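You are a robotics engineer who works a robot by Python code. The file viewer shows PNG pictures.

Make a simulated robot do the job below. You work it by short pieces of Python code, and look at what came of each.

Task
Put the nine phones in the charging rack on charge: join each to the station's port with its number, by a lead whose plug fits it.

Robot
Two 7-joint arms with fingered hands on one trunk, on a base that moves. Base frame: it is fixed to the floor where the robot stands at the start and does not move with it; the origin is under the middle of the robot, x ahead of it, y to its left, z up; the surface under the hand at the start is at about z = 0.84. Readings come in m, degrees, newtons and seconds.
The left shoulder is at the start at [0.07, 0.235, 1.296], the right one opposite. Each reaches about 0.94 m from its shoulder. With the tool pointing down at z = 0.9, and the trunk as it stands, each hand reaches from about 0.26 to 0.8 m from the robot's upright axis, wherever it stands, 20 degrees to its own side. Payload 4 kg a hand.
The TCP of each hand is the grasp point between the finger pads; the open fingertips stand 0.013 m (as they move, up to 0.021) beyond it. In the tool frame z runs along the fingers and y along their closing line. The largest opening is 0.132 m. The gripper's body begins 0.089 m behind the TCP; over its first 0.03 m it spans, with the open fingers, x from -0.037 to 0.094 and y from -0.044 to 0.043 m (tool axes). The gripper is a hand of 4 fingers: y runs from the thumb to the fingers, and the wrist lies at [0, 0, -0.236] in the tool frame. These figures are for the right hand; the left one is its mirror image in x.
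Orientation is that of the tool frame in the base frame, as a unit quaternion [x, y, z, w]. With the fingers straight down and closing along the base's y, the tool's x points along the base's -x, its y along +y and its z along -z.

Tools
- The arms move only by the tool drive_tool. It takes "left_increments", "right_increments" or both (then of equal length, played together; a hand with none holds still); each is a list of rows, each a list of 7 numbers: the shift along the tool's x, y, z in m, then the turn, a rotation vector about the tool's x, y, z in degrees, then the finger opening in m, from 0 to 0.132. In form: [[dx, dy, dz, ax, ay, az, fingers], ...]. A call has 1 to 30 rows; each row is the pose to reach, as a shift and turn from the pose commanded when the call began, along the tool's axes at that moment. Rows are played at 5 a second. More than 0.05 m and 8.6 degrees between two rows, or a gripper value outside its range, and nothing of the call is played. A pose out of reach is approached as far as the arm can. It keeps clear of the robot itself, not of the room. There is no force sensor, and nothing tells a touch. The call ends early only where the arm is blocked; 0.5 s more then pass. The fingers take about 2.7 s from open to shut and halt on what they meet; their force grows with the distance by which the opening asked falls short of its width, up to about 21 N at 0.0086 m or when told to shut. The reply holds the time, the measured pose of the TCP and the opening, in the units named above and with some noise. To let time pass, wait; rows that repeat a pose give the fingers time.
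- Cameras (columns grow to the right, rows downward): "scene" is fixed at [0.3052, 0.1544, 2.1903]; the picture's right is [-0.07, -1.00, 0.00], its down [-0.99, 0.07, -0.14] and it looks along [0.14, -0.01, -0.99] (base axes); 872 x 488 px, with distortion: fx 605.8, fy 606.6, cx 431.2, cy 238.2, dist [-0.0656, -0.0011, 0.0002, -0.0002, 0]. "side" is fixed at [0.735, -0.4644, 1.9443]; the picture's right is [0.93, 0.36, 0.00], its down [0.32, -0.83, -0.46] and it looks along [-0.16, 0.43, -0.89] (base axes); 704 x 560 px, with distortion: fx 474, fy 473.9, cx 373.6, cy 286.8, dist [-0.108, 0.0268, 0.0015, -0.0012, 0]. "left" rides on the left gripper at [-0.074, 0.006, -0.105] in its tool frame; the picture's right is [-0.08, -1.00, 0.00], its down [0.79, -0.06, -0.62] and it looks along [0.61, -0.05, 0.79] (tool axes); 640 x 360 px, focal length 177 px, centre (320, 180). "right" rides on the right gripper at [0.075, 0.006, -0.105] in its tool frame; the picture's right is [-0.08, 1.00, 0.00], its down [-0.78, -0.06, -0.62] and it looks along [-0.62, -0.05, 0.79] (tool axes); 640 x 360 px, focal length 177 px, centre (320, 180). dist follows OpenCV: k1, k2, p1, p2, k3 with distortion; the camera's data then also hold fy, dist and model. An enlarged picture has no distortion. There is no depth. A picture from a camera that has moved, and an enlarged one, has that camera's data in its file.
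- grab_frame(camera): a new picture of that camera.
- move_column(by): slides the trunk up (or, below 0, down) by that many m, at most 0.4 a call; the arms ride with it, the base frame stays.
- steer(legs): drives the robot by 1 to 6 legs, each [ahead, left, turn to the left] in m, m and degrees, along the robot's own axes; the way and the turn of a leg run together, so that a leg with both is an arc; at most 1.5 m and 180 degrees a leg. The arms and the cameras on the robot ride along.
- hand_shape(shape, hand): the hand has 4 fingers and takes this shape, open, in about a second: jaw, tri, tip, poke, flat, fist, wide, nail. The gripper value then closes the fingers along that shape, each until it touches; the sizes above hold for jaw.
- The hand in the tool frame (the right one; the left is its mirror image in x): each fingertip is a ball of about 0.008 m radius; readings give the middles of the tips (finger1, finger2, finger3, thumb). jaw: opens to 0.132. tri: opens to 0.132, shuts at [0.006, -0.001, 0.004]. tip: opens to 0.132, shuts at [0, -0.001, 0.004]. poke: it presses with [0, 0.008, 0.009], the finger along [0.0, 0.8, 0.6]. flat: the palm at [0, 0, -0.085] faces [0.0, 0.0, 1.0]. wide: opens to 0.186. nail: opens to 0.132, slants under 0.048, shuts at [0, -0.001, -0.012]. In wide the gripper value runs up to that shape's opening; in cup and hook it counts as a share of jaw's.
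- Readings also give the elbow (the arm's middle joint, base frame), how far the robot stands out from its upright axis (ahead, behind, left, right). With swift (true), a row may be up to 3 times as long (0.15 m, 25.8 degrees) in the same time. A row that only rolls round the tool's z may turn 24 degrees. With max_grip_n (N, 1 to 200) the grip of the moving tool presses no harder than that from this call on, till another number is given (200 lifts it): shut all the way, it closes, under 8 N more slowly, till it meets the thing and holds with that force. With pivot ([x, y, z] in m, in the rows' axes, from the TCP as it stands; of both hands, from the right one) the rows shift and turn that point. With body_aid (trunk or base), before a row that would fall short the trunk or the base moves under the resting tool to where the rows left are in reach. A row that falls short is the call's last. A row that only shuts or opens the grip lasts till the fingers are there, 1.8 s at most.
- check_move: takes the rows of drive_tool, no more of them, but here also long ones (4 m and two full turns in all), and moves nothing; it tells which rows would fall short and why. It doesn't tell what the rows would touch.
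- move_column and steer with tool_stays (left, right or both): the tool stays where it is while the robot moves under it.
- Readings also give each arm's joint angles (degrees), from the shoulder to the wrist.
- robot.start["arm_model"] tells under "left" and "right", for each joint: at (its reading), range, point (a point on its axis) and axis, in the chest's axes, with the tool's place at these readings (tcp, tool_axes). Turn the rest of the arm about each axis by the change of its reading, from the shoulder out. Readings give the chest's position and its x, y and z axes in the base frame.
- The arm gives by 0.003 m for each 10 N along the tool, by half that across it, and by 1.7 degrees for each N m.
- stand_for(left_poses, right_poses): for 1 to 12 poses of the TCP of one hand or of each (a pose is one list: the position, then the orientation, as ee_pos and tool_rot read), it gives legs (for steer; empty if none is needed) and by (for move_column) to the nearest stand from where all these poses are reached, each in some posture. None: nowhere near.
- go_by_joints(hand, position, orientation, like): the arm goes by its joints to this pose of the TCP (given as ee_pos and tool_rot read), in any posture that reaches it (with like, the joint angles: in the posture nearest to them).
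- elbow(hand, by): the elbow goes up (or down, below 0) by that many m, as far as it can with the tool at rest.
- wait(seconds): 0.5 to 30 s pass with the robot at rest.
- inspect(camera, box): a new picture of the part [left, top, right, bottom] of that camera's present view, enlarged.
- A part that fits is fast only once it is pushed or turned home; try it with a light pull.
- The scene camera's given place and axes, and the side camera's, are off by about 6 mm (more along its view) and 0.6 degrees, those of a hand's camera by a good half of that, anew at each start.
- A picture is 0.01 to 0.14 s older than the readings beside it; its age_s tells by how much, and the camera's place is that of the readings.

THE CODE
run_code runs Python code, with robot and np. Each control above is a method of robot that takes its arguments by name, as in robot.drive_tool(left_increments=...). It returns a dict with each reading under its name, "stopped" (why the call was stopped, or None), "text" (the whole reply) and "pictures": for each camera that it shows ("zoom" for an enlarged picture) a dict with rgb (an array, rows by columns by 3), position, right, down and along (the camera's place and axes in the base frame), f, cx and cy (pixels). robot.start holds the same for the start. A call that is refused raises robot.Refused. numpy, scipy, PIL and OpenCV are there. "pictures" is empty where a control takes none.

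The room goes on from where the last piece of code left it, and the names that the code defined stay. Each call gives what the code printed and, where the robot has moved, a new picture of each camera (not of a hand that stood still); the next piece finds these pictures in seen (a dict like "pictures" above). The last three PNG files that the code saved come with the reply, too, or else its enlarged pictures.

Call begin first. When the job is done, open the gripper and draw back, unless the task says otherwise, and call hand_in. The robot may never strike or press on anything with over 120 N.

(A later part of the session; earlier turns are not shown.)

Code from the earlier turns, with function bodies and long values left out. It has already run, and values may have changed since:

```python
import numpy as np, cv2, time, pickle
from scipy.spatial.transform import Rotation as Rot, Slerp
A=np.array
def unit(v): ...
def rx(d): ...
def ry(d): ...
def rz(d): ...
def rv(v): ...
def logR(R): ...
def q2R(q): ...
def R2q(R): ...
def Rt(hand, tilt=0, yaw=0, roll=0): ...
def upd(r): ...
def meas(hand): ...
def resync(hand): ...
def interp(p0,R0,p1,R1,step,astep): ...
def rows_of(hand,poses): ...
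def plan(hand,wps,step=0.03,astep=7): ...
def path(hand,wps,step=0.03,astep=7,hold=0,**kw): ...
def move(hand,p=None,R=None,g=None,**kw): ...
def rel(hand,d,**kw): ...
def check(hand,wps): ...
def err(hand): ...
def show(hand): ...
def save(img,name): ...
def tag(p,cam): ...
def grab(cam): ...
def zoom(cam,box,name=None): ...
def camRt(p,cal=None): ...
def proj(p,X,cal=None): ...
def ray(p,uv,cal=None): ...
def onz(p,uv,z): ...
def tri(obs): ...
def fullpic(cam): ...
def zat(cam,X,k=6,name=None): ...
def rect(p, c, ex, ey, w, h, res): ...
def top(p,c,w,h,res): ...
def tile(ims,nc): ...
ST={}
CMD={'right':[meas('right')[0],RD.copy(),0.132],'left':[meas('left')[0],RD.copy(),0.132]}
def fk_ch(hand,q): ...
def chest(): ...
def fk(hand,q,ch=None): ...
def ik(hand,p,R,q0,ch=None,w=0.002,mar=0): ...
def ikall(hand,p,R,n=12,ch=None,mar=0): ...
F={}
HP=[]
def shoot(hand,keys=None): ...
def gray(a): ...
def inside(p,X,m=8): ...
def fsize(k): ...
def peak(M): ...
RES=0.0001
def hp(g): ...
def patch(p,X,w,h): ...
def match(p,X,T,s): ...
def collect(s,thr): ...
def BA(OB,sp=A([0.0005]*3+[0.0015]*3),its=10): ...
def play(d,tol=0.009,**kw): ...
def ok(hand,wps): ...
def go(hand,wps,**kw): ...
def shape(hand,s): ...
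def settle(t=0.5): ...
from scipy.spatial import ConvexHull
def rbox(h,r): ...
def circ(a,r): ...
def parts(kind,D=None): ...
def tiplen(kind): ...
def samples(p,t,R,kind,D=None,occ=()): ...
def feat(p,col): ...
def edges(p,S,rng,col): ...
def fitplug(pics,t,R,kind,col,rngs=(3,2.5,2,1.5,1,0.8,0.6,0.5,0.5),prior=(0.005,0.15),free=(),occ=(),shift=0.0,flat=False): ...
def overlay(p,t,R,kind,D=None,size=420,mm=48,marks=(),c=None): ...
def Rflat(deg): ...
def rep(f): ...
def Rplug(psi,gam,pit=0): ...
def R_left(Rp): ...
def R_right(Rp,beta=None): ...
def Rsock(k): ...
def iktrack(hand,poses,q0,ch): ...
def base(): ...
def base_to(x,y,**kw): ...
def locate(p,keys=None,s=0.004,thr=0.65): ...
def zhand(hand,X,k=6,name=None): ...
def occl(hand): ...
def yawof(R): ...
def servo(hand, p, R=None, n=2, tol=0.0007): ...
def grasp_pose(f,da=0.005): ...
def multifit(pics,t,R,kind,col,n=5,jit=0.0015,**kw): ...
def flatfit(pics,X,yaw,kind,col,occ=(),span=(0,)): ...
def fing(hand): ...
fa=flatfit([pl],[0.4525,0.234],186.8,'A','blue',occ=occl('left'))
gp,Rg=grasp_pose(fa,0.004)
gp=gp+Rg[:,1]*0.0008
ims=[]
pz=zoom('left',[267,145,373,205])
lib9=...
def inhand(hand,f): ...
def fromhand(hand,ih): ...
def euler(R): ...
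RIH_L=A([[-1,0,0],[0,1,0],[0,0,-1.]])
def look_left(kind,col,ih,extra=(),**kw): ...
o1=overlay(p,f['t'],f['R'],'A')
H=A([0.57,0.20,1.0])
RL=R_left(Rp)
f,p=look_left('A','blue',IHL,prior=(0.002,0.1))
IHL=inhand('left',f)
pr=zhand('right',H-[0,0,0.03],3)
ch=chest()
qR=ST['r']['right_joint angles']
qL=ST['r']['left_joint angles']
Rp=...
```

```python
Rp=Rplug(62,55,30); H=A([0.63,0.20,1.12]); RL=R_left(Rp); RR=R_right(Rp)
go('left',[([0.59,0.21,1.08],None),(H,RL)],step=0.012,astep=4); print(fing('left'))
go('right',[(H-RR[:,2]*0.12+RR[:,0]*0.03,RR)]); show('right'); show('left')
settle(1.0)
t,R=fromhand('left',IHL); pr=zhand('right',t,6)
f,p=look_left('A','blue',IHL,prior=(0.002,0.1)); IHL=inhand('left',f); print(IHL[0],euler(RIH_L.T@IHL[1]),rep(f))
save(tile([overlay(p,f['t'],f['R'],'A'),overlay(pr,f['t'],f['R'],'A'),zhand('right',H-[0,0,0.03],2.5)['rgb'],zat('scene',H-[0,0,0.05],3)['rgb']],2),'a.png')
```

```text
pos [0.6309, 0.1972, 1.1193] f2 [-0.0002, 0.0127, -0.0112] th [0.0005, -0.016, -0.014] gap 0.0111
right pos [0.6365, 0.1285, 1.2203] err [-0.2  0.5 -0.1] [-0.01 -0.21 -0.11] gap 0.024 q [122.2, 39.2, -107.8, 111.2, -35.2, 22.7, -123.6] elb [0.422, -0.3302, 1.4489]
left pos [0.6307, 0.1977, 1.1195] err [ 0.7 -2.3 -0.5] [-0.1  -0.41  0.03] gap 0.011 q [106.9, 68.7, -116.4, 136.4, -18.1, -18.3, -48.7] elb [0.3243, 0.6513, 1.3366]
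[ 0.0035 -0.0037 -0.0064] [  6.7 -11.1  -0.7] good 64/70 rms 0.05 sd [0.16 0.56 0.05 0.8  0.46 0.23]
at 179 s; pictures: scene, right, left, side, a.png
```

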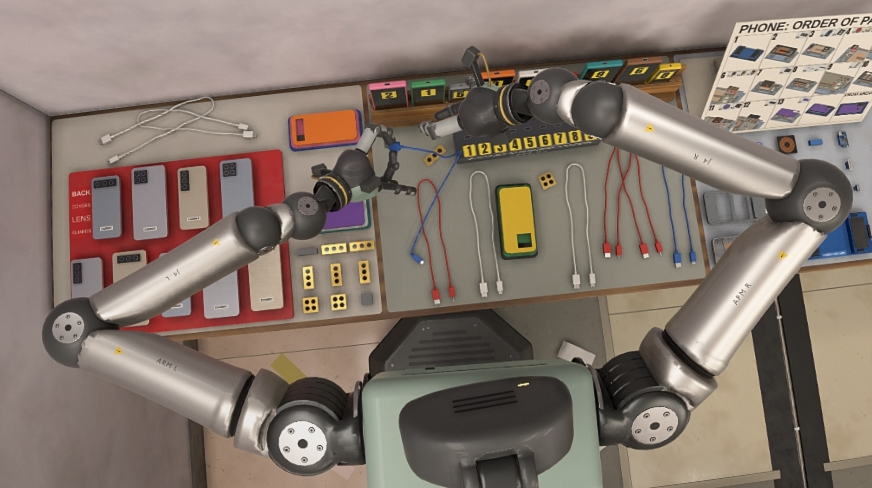

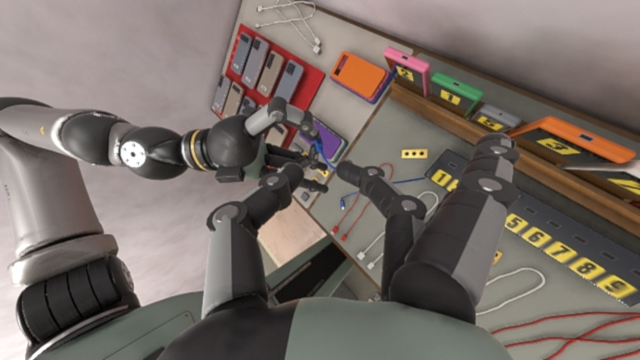

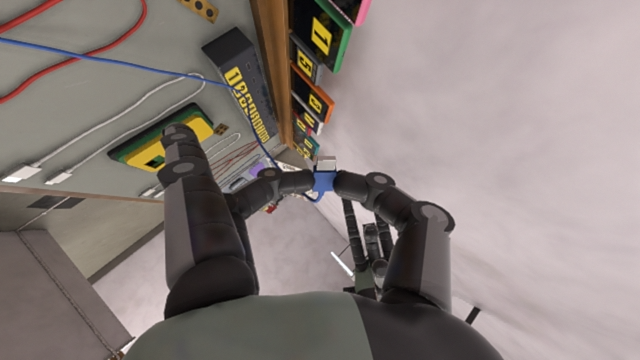

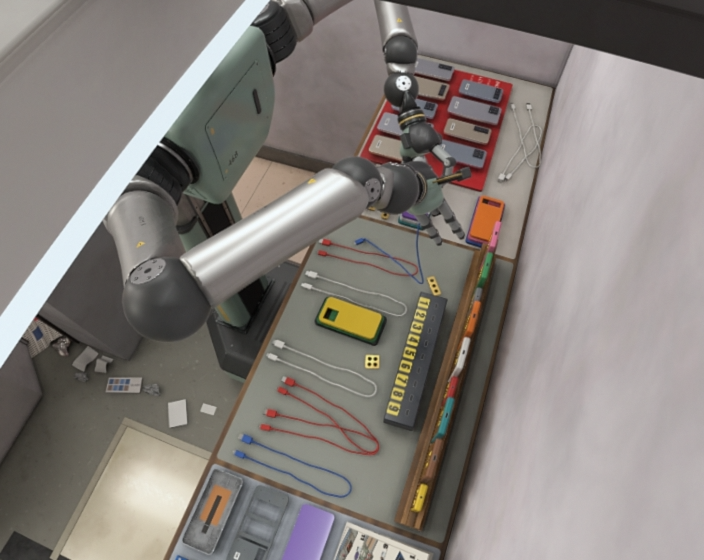

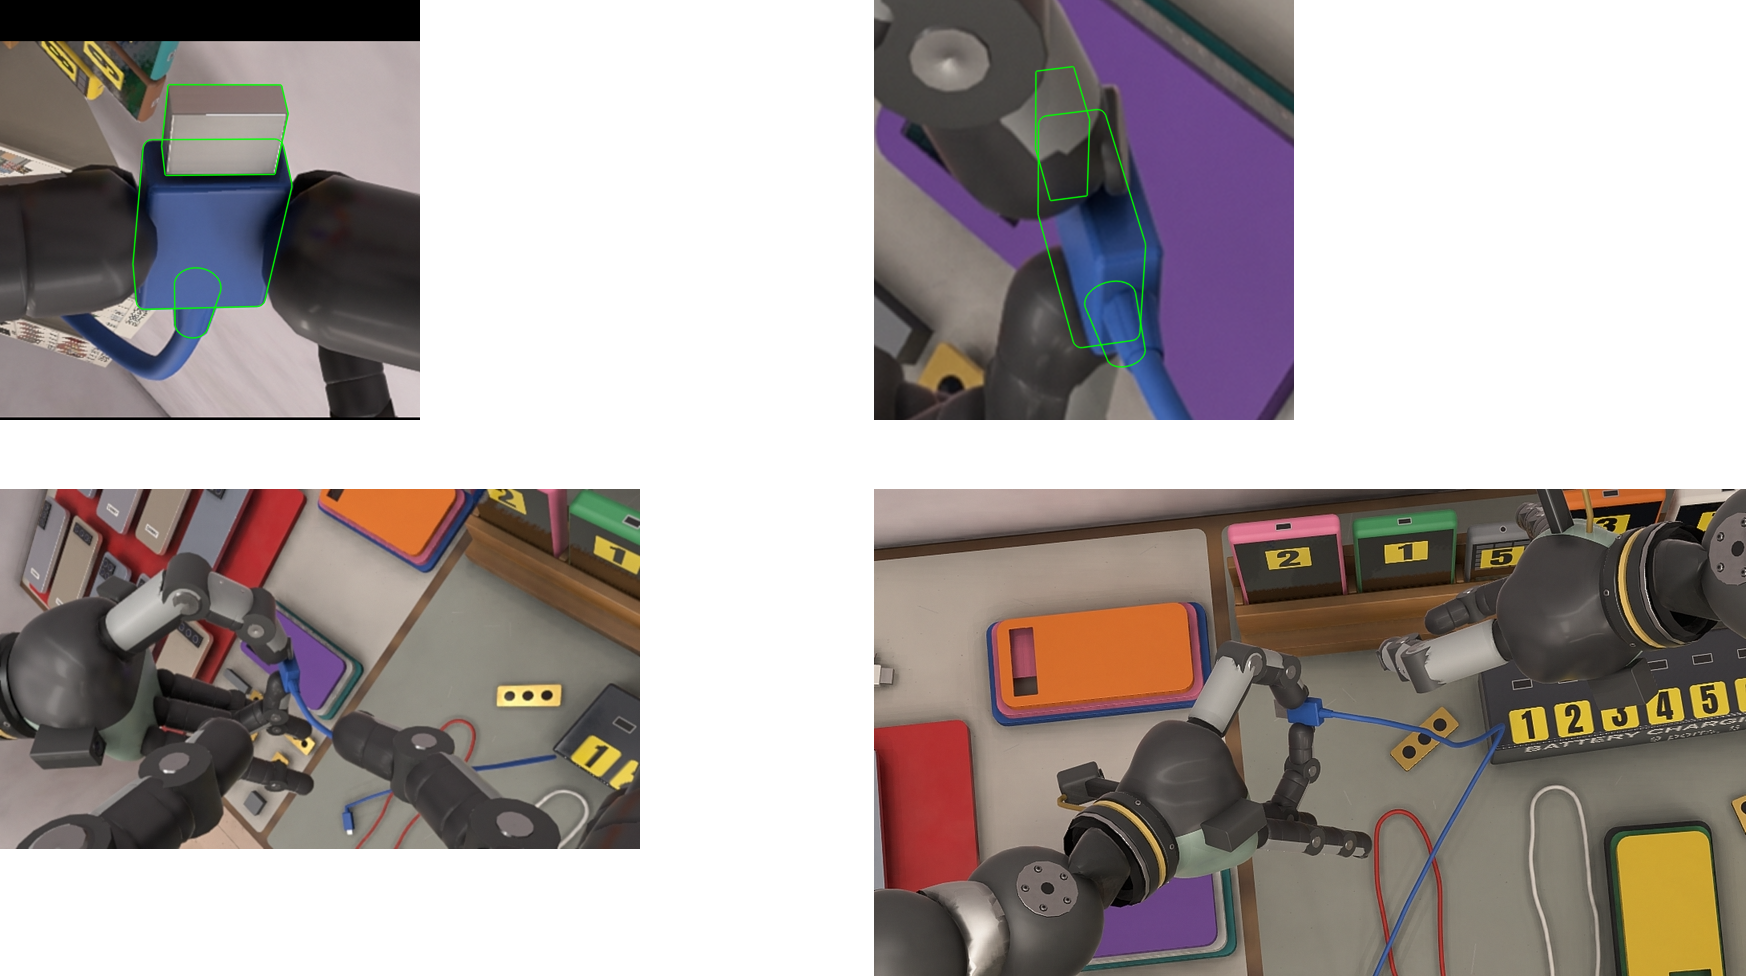

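```python
lib10=r'''
PINCH=A([0,-0.0008,0.0037])
def look_both(kind,col,t,R,n=2,**kw):
    pl=zhand('left',t,6); pr=zhand('right',t,6); oc=np.r_[occl('left'),occl('right')]
    f=multifit([pl,pr],t,R,kind,col,n=n,occ=oc,shift=0.0007,**kw)
    f['pics']=(pl,pr); return f
def ov2(f,**kw): return [overlay(p,f['t']+s,f['R'],f['kind'],**kw) for p,s in zip(f['pics'],f['sh'])]
def right_target(f,da=-0.005,beta=None):
    RR=R_right(f['R'],beta); t=f['t']+f['sh'][1]
    return t+f['R'][:,0]*da-RR@PINCH, RR
def cmd_for(hand,p,R):
    pm,Rm=meas(hand); return A(p)+(CMD[hand][0]-pm), R@Rm.T@CMD[hand][1]
'''
open('lib10.py','w').write(lib10); exec(lib10)
t0=time.time()
f=multifit([p,pr],f['t'],f['R'],'A','blue',n=2,occ=np.r_[occl('left'),occl('right')],shift=0.0007,prior=(0.002,0.1)); f['pics']=(p,pr); print(rep(f),f['sh']*1000,time.time()-t0)
ims=ov2(f)
pt,Rtg=right_target(f); pc,Rc_=cmd_for('right',pt,Rtg)
go('right',[(pc-Rc_[:,2]*0.06+Rc_[:,0]*0.015,Rc_),(pc-Rc_[:,2]*0.022,Rc_)],step=0.02); print(fing('left'))
f=look_both('A','blue',f['t'],f['R'],prior=(0.002,0.1)); print(rep(f),f['sh']*1000); IHL=inhand('left',f); print(IHL[0],euler(RIH_L.T@IHL[1]))
pt,Rtg=right_target(f); print('to go',meas('right')[1].T@(pt-meas('right')[0]),np.degrees(logR(meas('right')[1].T@Rtg)))
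save(tile(ims+ov2(f,mm=70),2),'a.png')
```

```text
good 109/134 rms 0.07 sd [0.5  0.57 0.61 0.35 0.29 0.19] [[ 0.0098  0.5555  0.3201]
 [ 0.0122 -0.7056 -0.3635]] 0.8243262767791748
pos [0.6299, 0.1991, 1.1194] f2 [-0.0002, 0.0127, -0.0112] th [0.0005, -0.016, -0.014] gap 0.011
good 115/141 rms 0.07 sd [0.51 0.59 0.55 0.32 0.17 0.24] [[-0.3656  0.9617  0.7166]
 [ 0.318  -0.6484 -0.8374]]
[ 0.0043 -0.0033 -0.0051] [  7.  -11.6  -0.8]
to go [-0.0003 -0.0001  0.0226] [ 0.7938  0.0969 -0.3898]
at 180 s; pictures: scene, right, side, a.png
```

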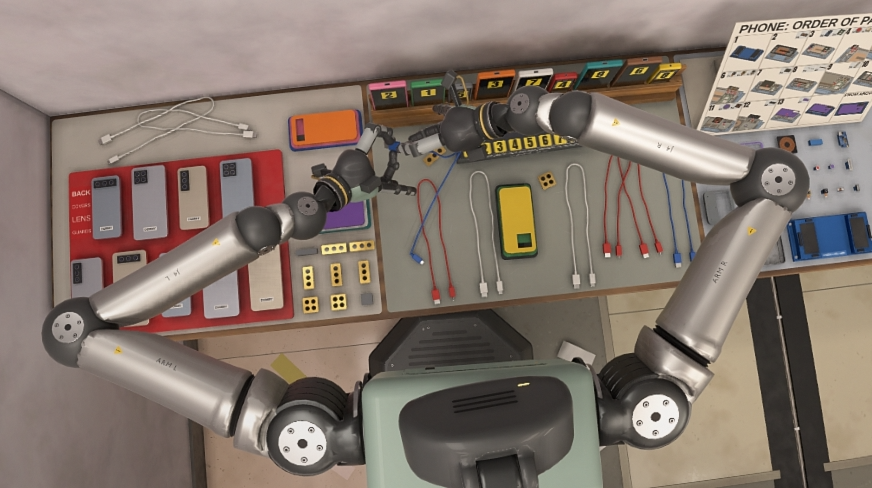

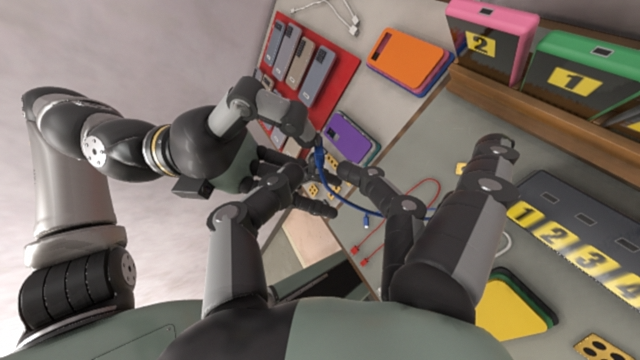

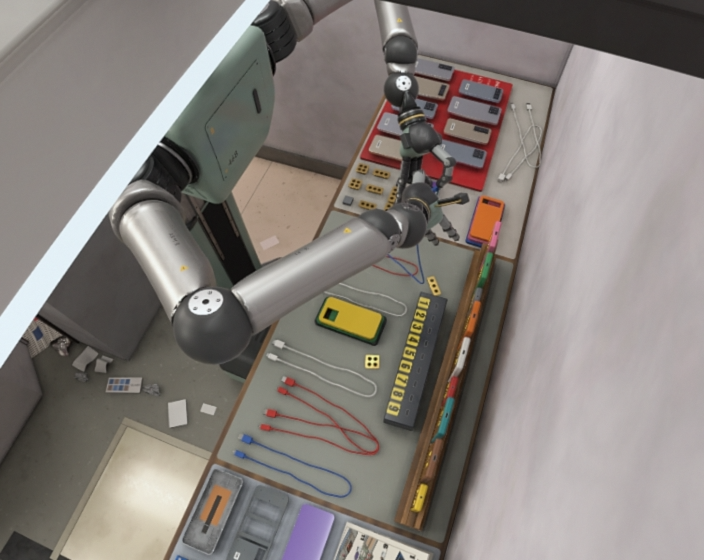

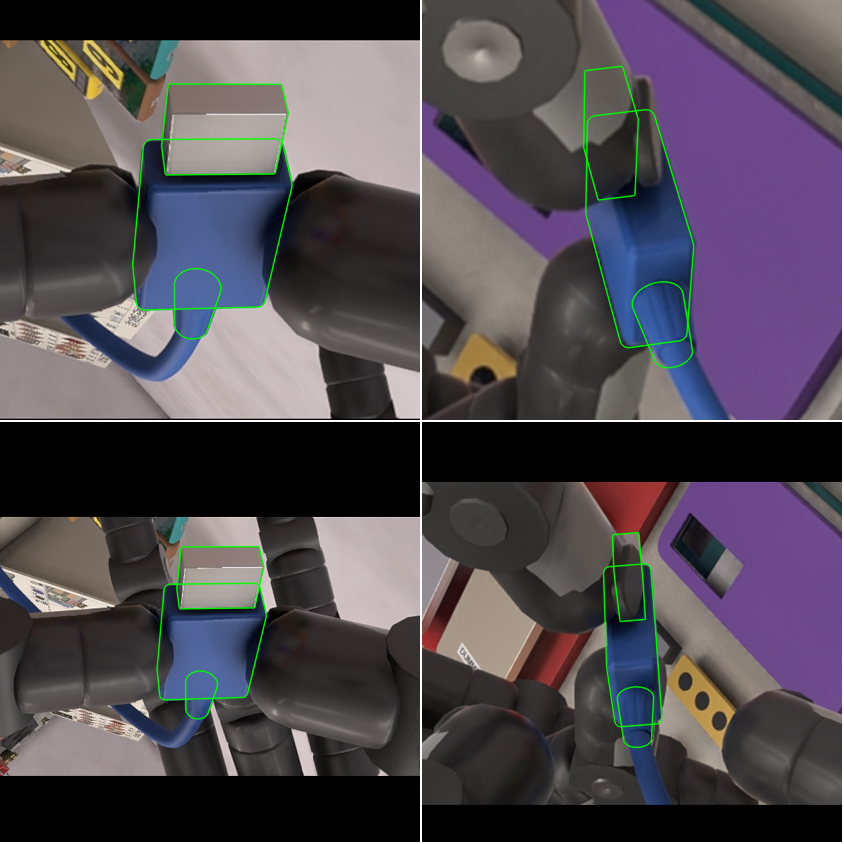

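```python
pc,Rc_=cmd_for('right',pt,Rtg)
move('right',pc,Rc_,step=0.008)
ims=[zoom('right',[240,125,400,215])['rgb']]
move('right',g=0.0,hold=2,max_grip_n=14); print(fing('right')); print(fing('left'))
ims.append(zoom('right',[240,125,400,215])['rgb'])
move('left',g=0.034,hold=1); print(fing('right'))
a_=f['R'][:,0]; n_=f['R'][:,2]
go('left',[(CMD['left'][0]+a_*0.035,None),(CMD['left'][0]+a_*0.05+n_*0.02,None)],step=0.012); print(fing('right'))
ims.append(zoom('right',[240,125,400,215])['rgb'])
g2=look_both('A','blue',f['t'],f['R'],prior=(0.003,0.15)); print(rep(g2),g2['sh']*1000)
def ih_right(f):
    p,R=f['pics'][1]['tcp']; return R.T@(f['t']+f['sh'][1]-p), R.T@f['R']
IHR=ih_right(g2); RIH_R=R_right(np.eye(3)).T
print(IHR[0],euler(RIH_R.T@IHR[1]))
save(tile(ims+[tile(ov2(g2,size=318),2)],2),'a.png')
```

```text
pos [0.6261, 0.1911, 1.1299] f2 [-0.0001, 0.0115, 0.004] th [0.0003, -0.0075, 0.0023] gap 0.006
pos [0.6297, 0.199, 1.1198] f2 [0.0, 0.0103, -0.0106] th [0.0004, -0.0161, -0.0121] gap 0.0101
pos [0.6262, 0.1909, 1.1302] f2 [-0.0001, 0.0115, 0.004] th [0.0003, -0.0075, 0.0023] gap 0.0059
pos [0.626, 0.1912, 1.1303] f2 [-0.0001, 0.0115, 0.004] th [0.0003, -0.0075, 0.0023] gap 0.0059
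good 114/141 rms 0.07 sd [0.53 0.71 0.56 0.43 0.16 0.26] [[-0.0093  0.2264  0.7947]
 [ 0.1154 -0.2633 -0.8586]]
[0.0024 0.0025 0.0094] [ 6.7 -3.3 -3.2]
at 189 s; pictures: scene, right, left, side, a.png
```

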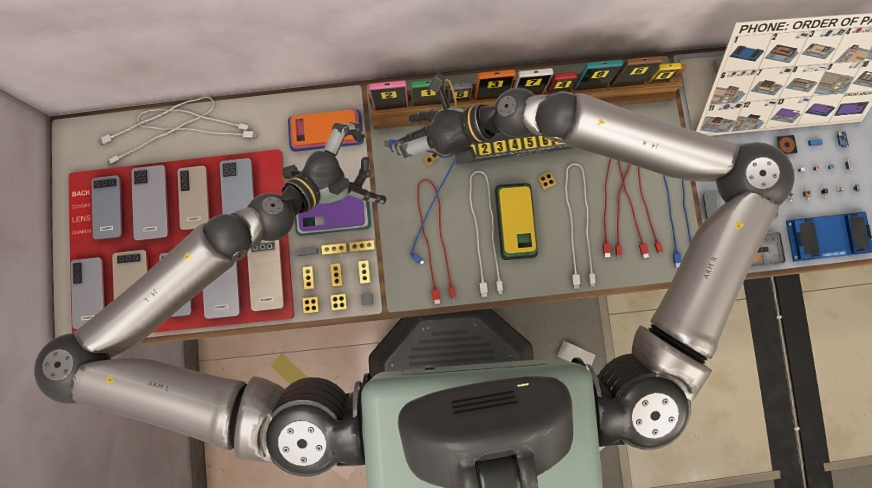

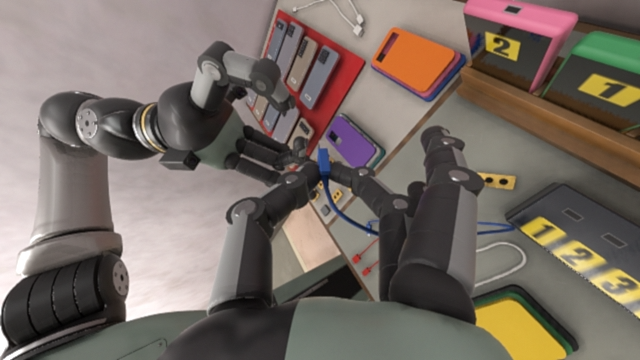

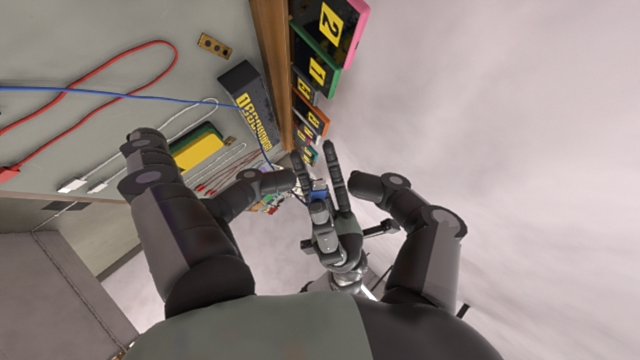

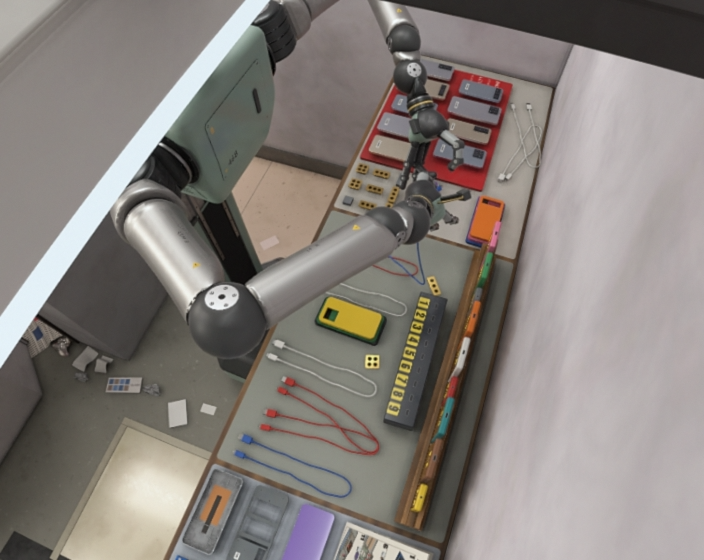

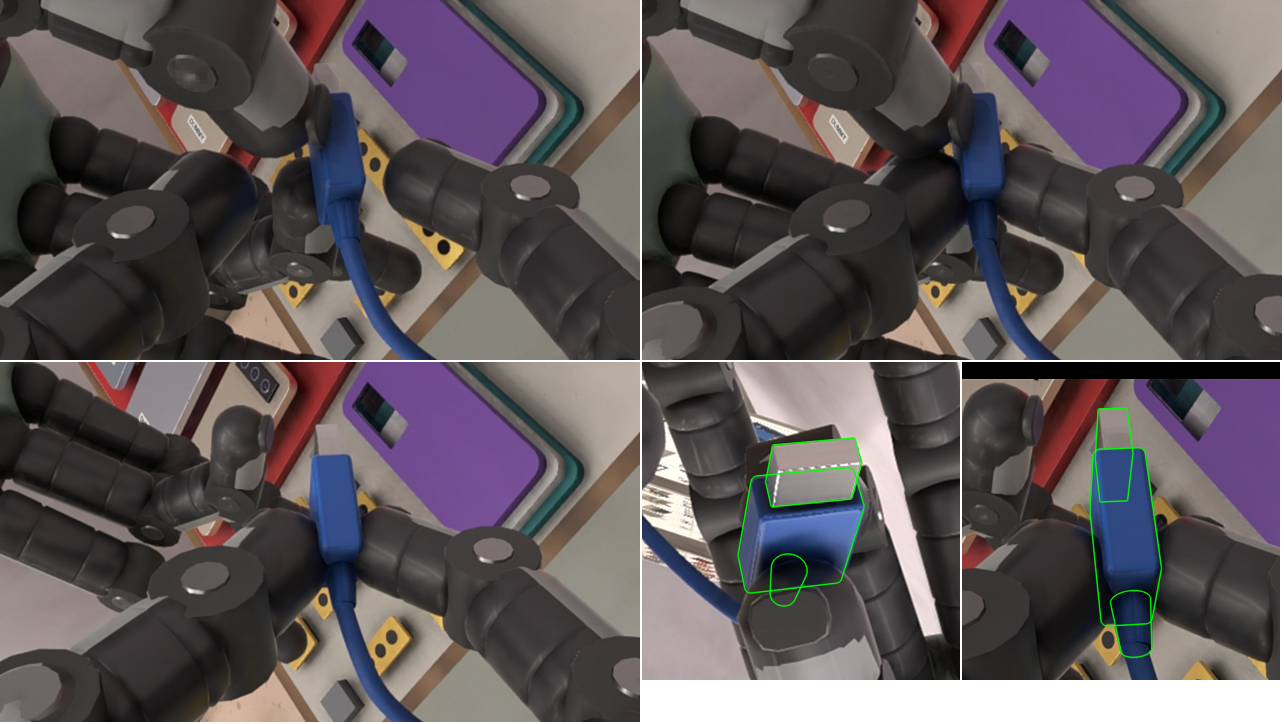

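```python
lib11=r'''
KIND={'ph1':'M','ph7':'M','ph2':'C','ph3':'C','ph6':'C','ph9':'C','ph4':'P','ph5':'P','ph8':'P'}
for i in range(1,10): KIND['st%d'%i]='A'
SOCK={'A':(13.4,5.8),'C':(9.65,3.7),'M':(8.3,3.2),'P':(3.6,3.6)}
def outline(k,n=0):
    w,t=A(SOCK[KIND[k]])/2000; Rs=Rsock(k); ew,en=Rs[:,1],Rs[:,2]
    if KIND[k]=='P':
        a=np.linspace(0,2*np.pi,24,endpoint=False); N=np.cos(a)[:,None]*ew+np.sin(a)[:,None]*en
        return (F[k]+N*w,N) if n else F[k]+N*w
    if not n: return A([F[k]+i*w*ew+j*t*en for i,j in[(1,1),(1,-1),(-1,-1),(-1,1)]])
    P=[];N=[]
    for s in(-1,1):
        for u in np.linspace(-0.9,0.9,14): P.append(F[k]+u*w*ew+s*t*en); N.append(s*en)
        for u in np.linspace(-0.75,0.75,10): P.append(F[k]+s*w*ew+u*t*en); N.append(s*ew)
    return A(P),A(N)
def plugmask(p,t,R,kind,mm=0.6):
    m=np.zeros(p['rgb'].shape[:2],np.uint8); Rc,tc=camRt(p); ppm=p['f']/((t-tc)@Rc[:,2])/1000
    for P in parts(kind):
        u=proj(p,P@R.T+t); cv2.fillConvexPoly(m,np.round(u[ConvexHull(u).vertices]).astype(np.int32),255)
    r=max(1,int(mm*ppm)); return cv2.dilate(m,np.ones((2*r+1,2*r+1),np.uint8))
def sockoff(p,keys,mask=None,s=0.003):
    n=int(s/RES); o=np.arange(-n,n+1); tot=np.zeros((2*n+1,2*n+1)); cnt=0
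    for wk,k in keys:
        if not inside(p,F[k],5): continue
        g=np.sqrt(gray(top(p,F[k],0.03,0.022,RES))+10); g=cv2.GaussianBlur(g,(0,0),1.0)
        gy,gx=np.gradient(g); H_,W_=g.shape
        q=dict(p); q['rgb']=np.where(mask>0,0,255).astype(np.uint8) if mask is not None else np.full(p['rgb'].shape[:2],255,np.uint8)
        vis=cv2.erode((top(q,F[k],0.03,0.022,RES)>250).astype(np.uint8),np.ones((5,5),np.uint8)); gx*=vis; gy*=vis
        P,N=outline(k,1)
        for X,nn in zip(P,N):
            d=(X-F[k])/RES; u=-d[1]+(W_-1)/2; v=-d[0]+(H_-1)/2
            G=(-nn[1]*gx-nn[0]*gy).astype(np.float32)
            tot+=wk*np.tanh(cv2.getRectSubPix(G,(2*n+1,2*n+1),(u,v))/0.8)/len(P)
    tot2=tot*np.exp(-0.5*(o[:,None]**2+o[None]**2)*(RES/0.004)**2)
    i,j,c=peak(tot2); return A([-j*RES,-i*RES,0]),c
DONE=set()
def keys_for(k):
    if k[0]=='p': return [(1,k)]
    i=int(k[2]); return [(1,k)]+[(0.6,'st%d'%j) for j in(i-1,i+1,i+2) if 1<=j<=9 and 'st%d'%j not in DONE]
def tcp_for(t,R):
    Rr=R@IHR[1].T; return t-Rr@IHR[0],Rr
def above(k,h,yaw=0):
    Rs=rz(yaw)@Rsock(k); return F[k]+A([0,0,h+tiplen(KIND[k])]),Rs
def obs_pose(X,az=38,el=33,d=0.29,tilt=15):
    R=Rt('left',tilt,-az); c=A(X)+d*(rz(-az)@A([-np.cos(np.radians(el)),0,np.sin(np.radians(el))]))
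    return c-R@A([-0.074,0.006,-0.105]),R
def observe(k,col,yaw=0,prior=(0.002,0.08),upd_ih=True,n=2):
    global IHR
    kind=KIND[k]; t,R=fromhand('right',IHR); mid=(t-R[:,0]*0.011+F[k])/2
    pics=[zhand('left',mid,6),zhand('right',mid,6 if t[2]-F[k][2]<0.036 else 4.5)]; oc=occl('right')
    f=multifit(pics,t,R,kind,col,n=n,occ=oc,shift=0.0008,prior=prior)
    P2=[]; offs=[]; cs=[]
    for p,s in zip(pics,f['sh']):
        off,c=sockoff(p,keys_for(k),plugmask(p,f['t']+s,f['R'],kind)); offs.append(off); cs.append(c)
        q=dict(p); q['position']=A(p['position'])-off; P2.append(q)
    # the plug seen from the corrected cameras: meet of the two sight lines, then refine
    X,e=tri([(q,proj(p,f['t']+s)) for q,p,s in zip(P2,pics,f['sh'])])
    g=fitplug(P2,X,f['R'],kind,col,occ=oc,shift=0.00015,prior=prior,rngs=(0.8,0.6,0.5,0.5)); g['pics']=P2
    if upd_ih:
        pm,Rm=pics[1]['tcp']; IHR=(Rm.T@(g['t']+offs[1]-pm),Rm.T@g['R'])
    Rs=rz(yaw)@Rsock(k); tip=g['t']+g['R'][:,0]*tiplen(kind); g['tip']=tip; g['Rs']=Rs; g['k']=k
    d=Rsock(k).T@(tip-F[k])*1000; g['d']=d; g['ang']=np.degrees(logR(Rs.T@g['R'])); g['cs']=cs; g['gapray']=e[0]
    print('%s h %.2f w %.2f n %.2f | ang(a,w,n) %s | %d/%d ray %.2f sock %s off %s %s | ih %s %s'%(k,-d[0],d[1],d[2],g['ang'].round(1),g['good'],g['n'],e[0],np.round(cs,2),(offs[0][:2]*1000).round(1),(offs[1][:2]*1000).round(1),(IHR[0]*1000).round(1),euler(RIH_R.T@IHR[1])))
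    return g
def ovk(g,size=380,mm=46):
    c=(g['t']+F[g['k']])/2
    return [overlay(p,g['t']+s,g['R'],g['kind'],size=size,mm=mm,marks=[outline(g['k'])],c=c) for p,s in zip(g['pics'],g['sh'])]
def correct(g,h,rot=True,gain=1.0,**kw):
    # move so that the tip comes to height h over the socket's middle, upright
    dR=rv(logR(g['Rs']@g['R'].T)*gain) if rot else np.eye(3)
    pm,Rm=meas('right'); lever=Rm@(IHR[0]+IHR[1][:,0]*tiplen(g['kind']))
    d=F[g['k']]+A([0,0,h])-g['tip']; d[:2]*=gain
    return move('right',CMD['right'][0]+d+lever-dR@lever,dR@CMD['right'][1],**kw)
'''
open('lib11.py','w').write(lib11); exec(lib11)
po,Ro=obs_pose(F['st1']+[0,0,0.015]); print(po)
go('left',[(CMD['left'][0]+[-0.04,0.04,0.0],None,0.06)])
pt,Rtg=tcp_for(*above('st1',0.16)); pt2,_=tcp_for(*above('st1',0.03))
go('right',[(pt+[-0.05,0.04,0.03],Rtg),(pt,Rtg),(pt2,Rtg)],step=0.015,astep=5); print(fing('right')); show('right')
print(ok('left',[(po+[0,0.03,0.1],Ro),(po,Ro)]))
```

```text
[0.5992 0.142  0.9785]
pos [0.7125, 0.047, 0.9492] f2 [-0.0001, 0.0115, 0.004] th [0.0003, -0.0075, 0.0023] gap 0.0059
right pos [0.7125, 0.047, 0.9492] err [-0.2 -0.4  2. ] [-0.02 -0.11  0.07] gap 0.0059 q [95.0, 20.0, -113.0, 70.2, -56.9, 30.5, -43.8] elb [0.5099, -0.2234, 1.3239]
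True
at 198 s; pictures: scene, right, left, side
```

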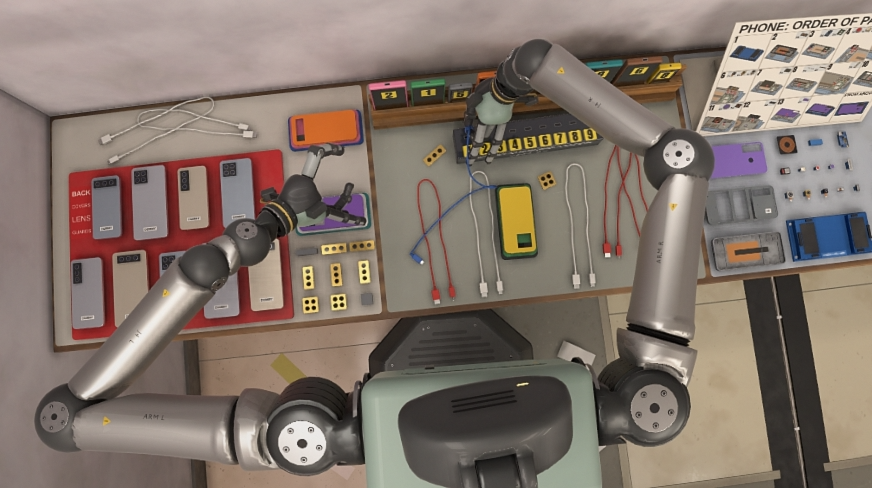

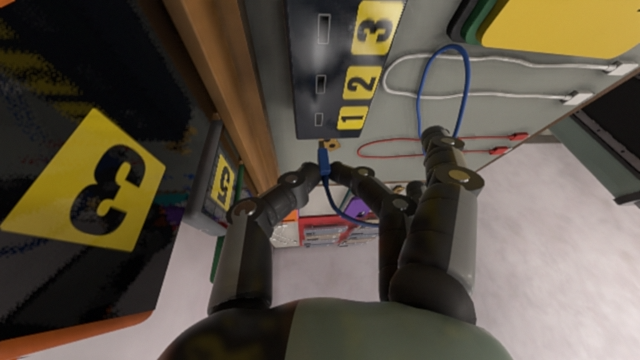

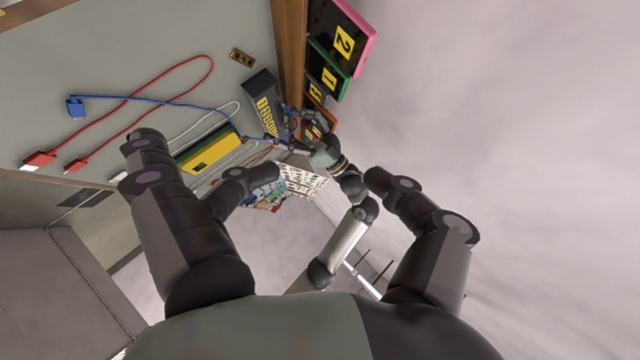

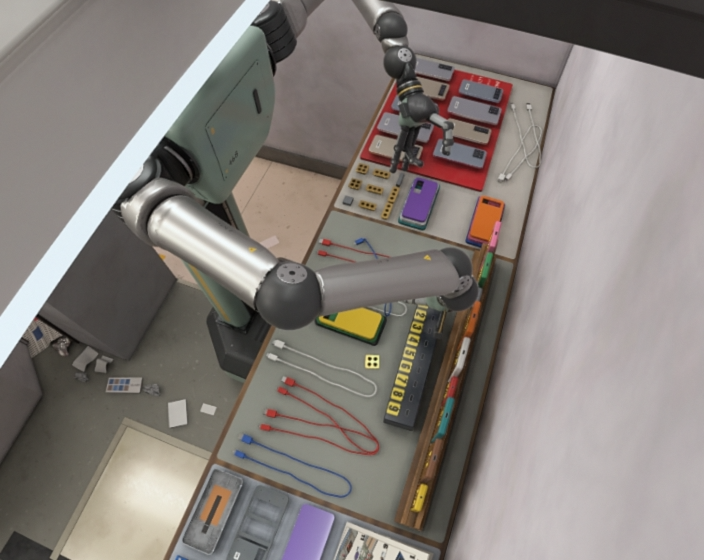

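```python
go('left',[(po+[-0.03,0.05,0.06],Ro),(po,Ro)]); show('left')
rel('right',[0,0,-0.018],step=0.01); settle()
t0=time.time(); g=observe('st1','blue',prior=(0.002,0.15)); ims=ovk(g); print(time.time()-t0)
correct(g,0.010); settle()
g=observe('st1','blue'); ims+=ovk(g)
save(tile(ims,2),'a.png')
```

```text
left pos [0.6005, 0.1418, 0.9772] err [ 1.3 -0.2 -1.3] [ 0.14 -0.13 -0.02] gap 0.0597 q [106.0, 23.8, -113.9, 114.9, -59.1, -5.9, 51.3] elb [0.4962, 0.4527, 1.3865]
st1 h 12.69 w -1.66 n 1.58 | ang(a,w,n) [-0.8 -0.8 -0.7] | 115/153 ray 0.06 sock [0.73 0.62] off [-2.4  2.6] [-0.1  0.5] | ih [ 2.9  0.9 10.3] [ 6.  -3.9 -3.9]
3.4828343391418457
st1 h 10.11 w 0.59 n -0.41 | ang(a,w,n) [-1.   0.3  0.2] | 113/152 ray 0.02 sock [0.74 0.6 ] off [-2.4  2.7] [-0.3 -1. ] | ih [4.1 1.7 9.2] [ 5.3 -3.9 -3.8]
at 205 s; pictures: scene, right, left, side, a.png
```

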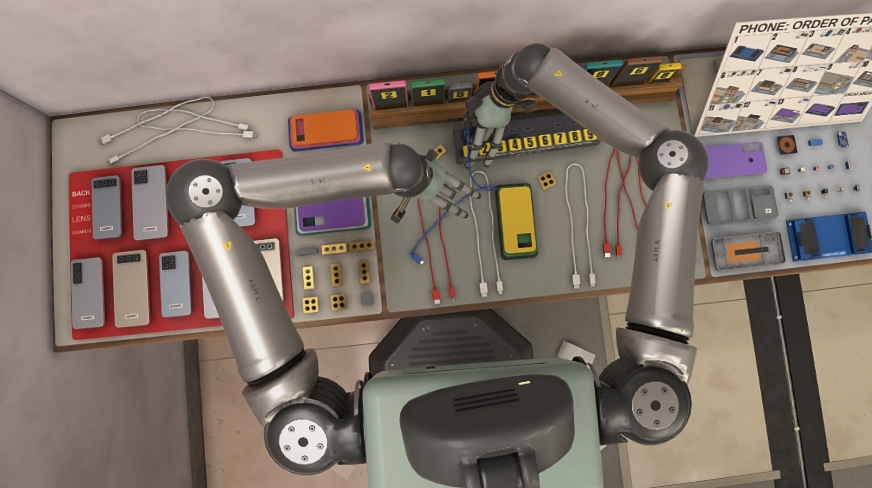

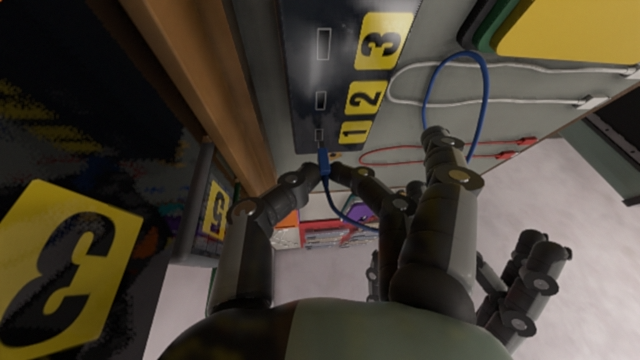

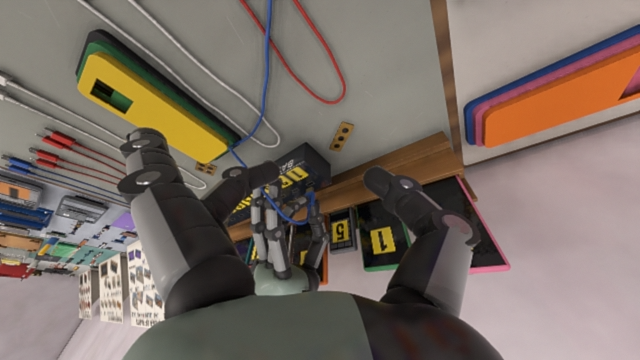

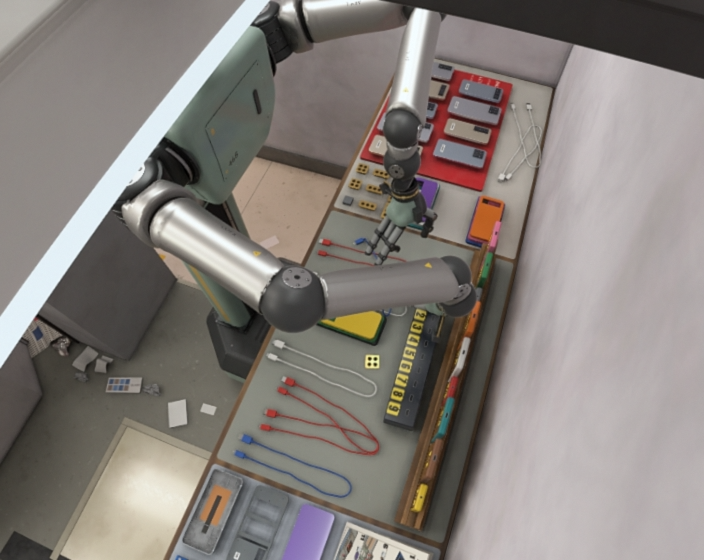

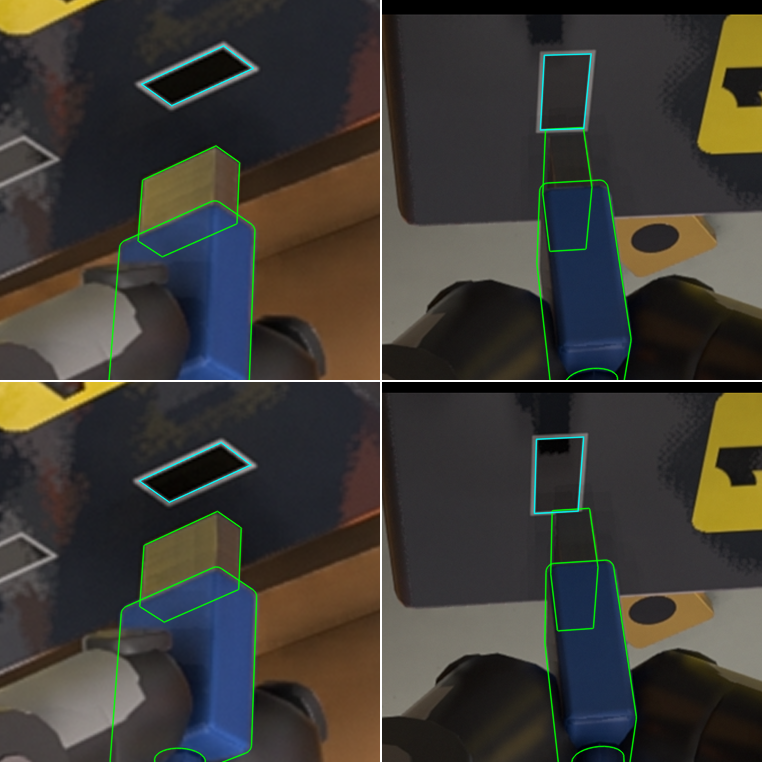

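```python
_so=sockoff
def sockoff(p,keys,mask=None,s=0.003): return _so(p,keys,mask,0.005 if p['cam']=='left' else 0.003)
ims=[]
for h in [0.003,0.0015,0.0012]:
    correct(g,h,step=0.004); settle(); g=observe('st1','blue'); print(fing('right'),err('right'))
    if h!=0.0015: ims+=ovk(g)
save(tile(ims,2),'a.png')
```

```text
st1 h 3.11 w 0.87 n -0.19 | ang(a,w,n) [-0.3  0.4  0.5] | 125/161 ray 0.11 sock [0.47 0.42] off [-2.3  2.6] [-1.5  1.3] | ih [0.8 2.4 9.6] [ 5.  -3.3 -3.3]
pos [0.7112, 0.0476, 0.9198] f2 [-0.0001, 0.0115, 0.004] th [0.0003, -0.0075, 0.0023] gap 0.0059 (array([-0.5, -0.4,  0.4]), array([ 0.15, -0.04,  0.29]))
st1 h 0.68 w -0.28 n -0.71 | ang(a,w,n) [-0.9  0.1 -0.1] | 108/158 ray 0.20 sock [0.28 0.14] off [-2.5  2.8] [-1.8  0.3] | ih [ 3.   3.5 10.2] [ 3.8 -3.3 -3.3]
pos [0.7113, 0.0476, 0.9188] f2 [-0.0001, 0.0115, 0.004] th [0.0003, -0.0075, 0.0023] gap 0.0059 (array([-0.4,  0.2,  1. ]), array([0.07, 0.07, 0.01]))
st1 h 1.72 w 0.05 n -0.05 | ang(a,w,n) [ 0.7 -0.1 -0. ] | 129/160 ray 0.01 sock [0.4  0.28] off [-2.2  2.5] [-1.5  0.9] | ih [1.3 2.8 9.9] [ 4.9 -3.5 -3.3]
pos [0.7116, 0.047, 0.9189] f2 [-0.0001, 0.0115, 0.004] th [0.0003, -0.0075, 0.0023] gap 0.0059 (array([-0.7, -0.6,  0.5]), array([0.02, 0.24, 0.35]))
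at 208 s; pictures: scene, right, side, a.png
```

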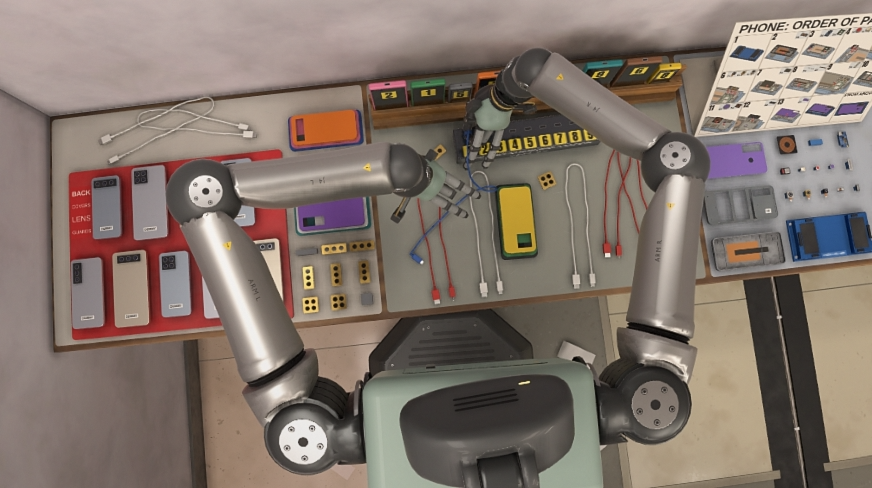

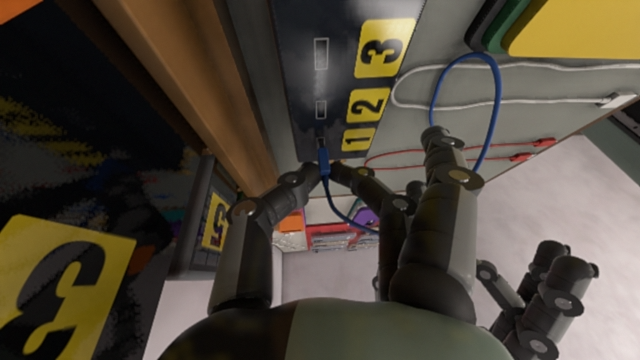

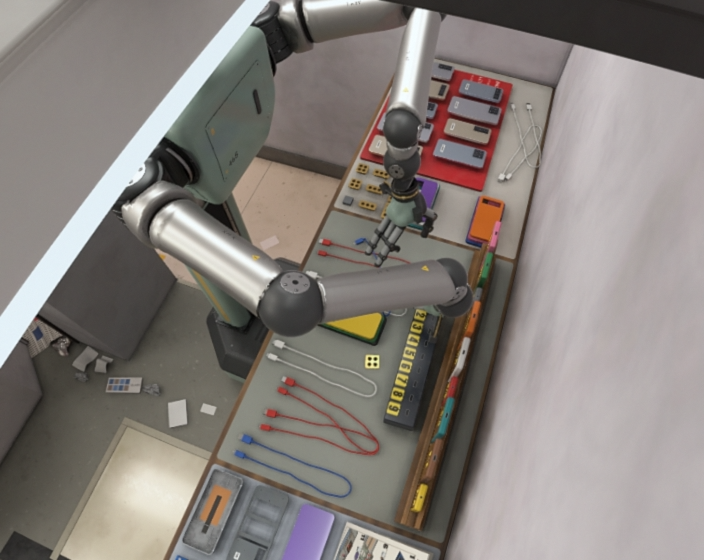

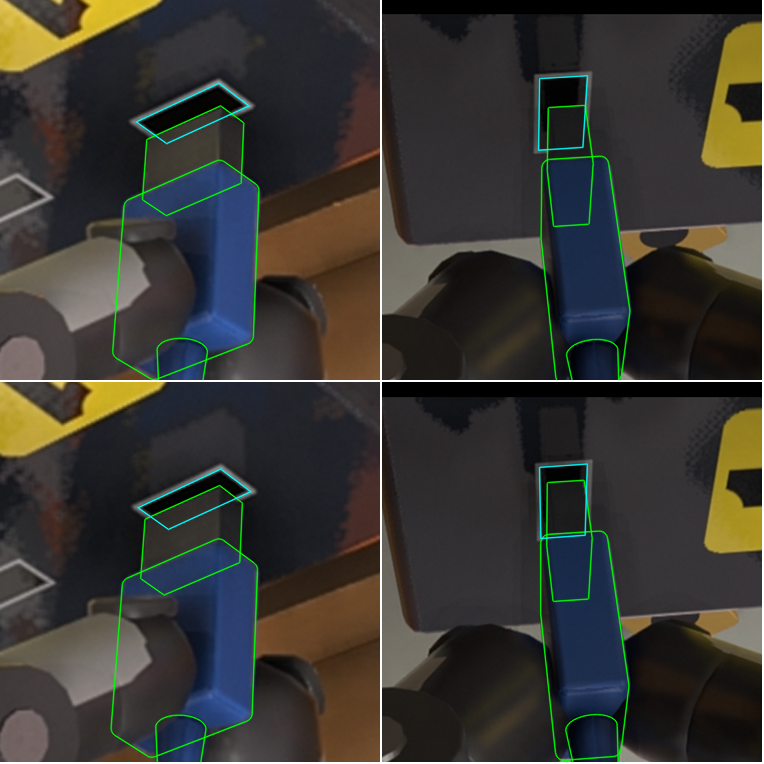

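```python
EXT={}
for h in ['left','right']:
    L=[(p['tcp'][1].T@(A(p['position'])-p['tcp'][0]),p['tcp'][1].T@np.stack([p['right'],p['down'],p['along']],1)) for p,o in HP if p['cam']==h]
    print(h,np.mean([l[0] for l in L],0),np.std([l[0] for l in L],0)*1000)
    U,_,V=np.linalg.svd(np.mean([l[1] for l in L],0)); EXT[h]=(np.mean([l[0] for l in L],0),U@V)
ims=[]
for dz in [0.0045,0.004,0.003]:
    rel('right',[0,0,-dz],step=0.002); settle(); g=observe('st1','blue'); print(fing('right'),err('right'))
    ims+=ovk(g)
save(tile(ims,2),'a.png')
```

```text
left [-0.0736  0.0057 -0.105 ] [0.6558 0.3981 1.3183]
right [ 0.0741  0.0056 -0.1052] [1.3659 0.5156 0.9039]
st1 h 0.08 w 0.38 n -1.46 | ang(a,w,n) [ 1.8 -0.1 -0.8] | 102/155 ray 0.14 sock [0.24 0.05] off [-2.5  2.8] [ 0.2 -2.5] | ih [2.2 3.3 8. ] [ 6.  -3.5 -4.1]
pos [0.712, 0.0457, 0.9159] f2 [-0.0001, 0.0115, 0.004] th [0.0003, -0.0075, 0.0023] gap 0.006 (array([-0.3, -1.9,  2. ]), array([0.02, 0.24, 0.35]))
st1 h -3.54 w 1.91 n -1.97 | ang(a,w,n) [1.5 1.2 0.1] | 84/154 ray 0.25 sock [0.28 0.07] off [ 1.5 -3.1] [ 1.6 -1.2] | ih [1.2 3.2 9.9] [ 5.4 -2.3 -3.1]
pos [0.7135, 0.0466, 0.9136] f2 [-0.0001, 0.0115, 0.004] th [0.0003, -0.0073, 0.0028] gap 0.0062 (array([ 1.2, -1. ,  3.7]), array([0.03, 0.3 , 0.12]))
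st1 h -2.61 w 1.33 n -1.56 | ang(a,w,n) [ 2.9  0.7 -0.2] | 95/160 ray 0.34 sock [0.27 0.09] off [ 1.5 -3.1] [ 0.2 -0.4] | ih [-0.2  3.1  6.4] [ 6.9 -2.8 -3.4]
pos [0.712, 0.047, 0.9108] f2 [-0.0001, 0.0115, 0.004] th [0.0003, -0.0073, 0.0028] gap 0.0066 (array([-0.3, -0.6,  3.9]), array([0.03, 0.3 , 0.12]))
at 212 s; pictures: scene, right, side, a.png
```

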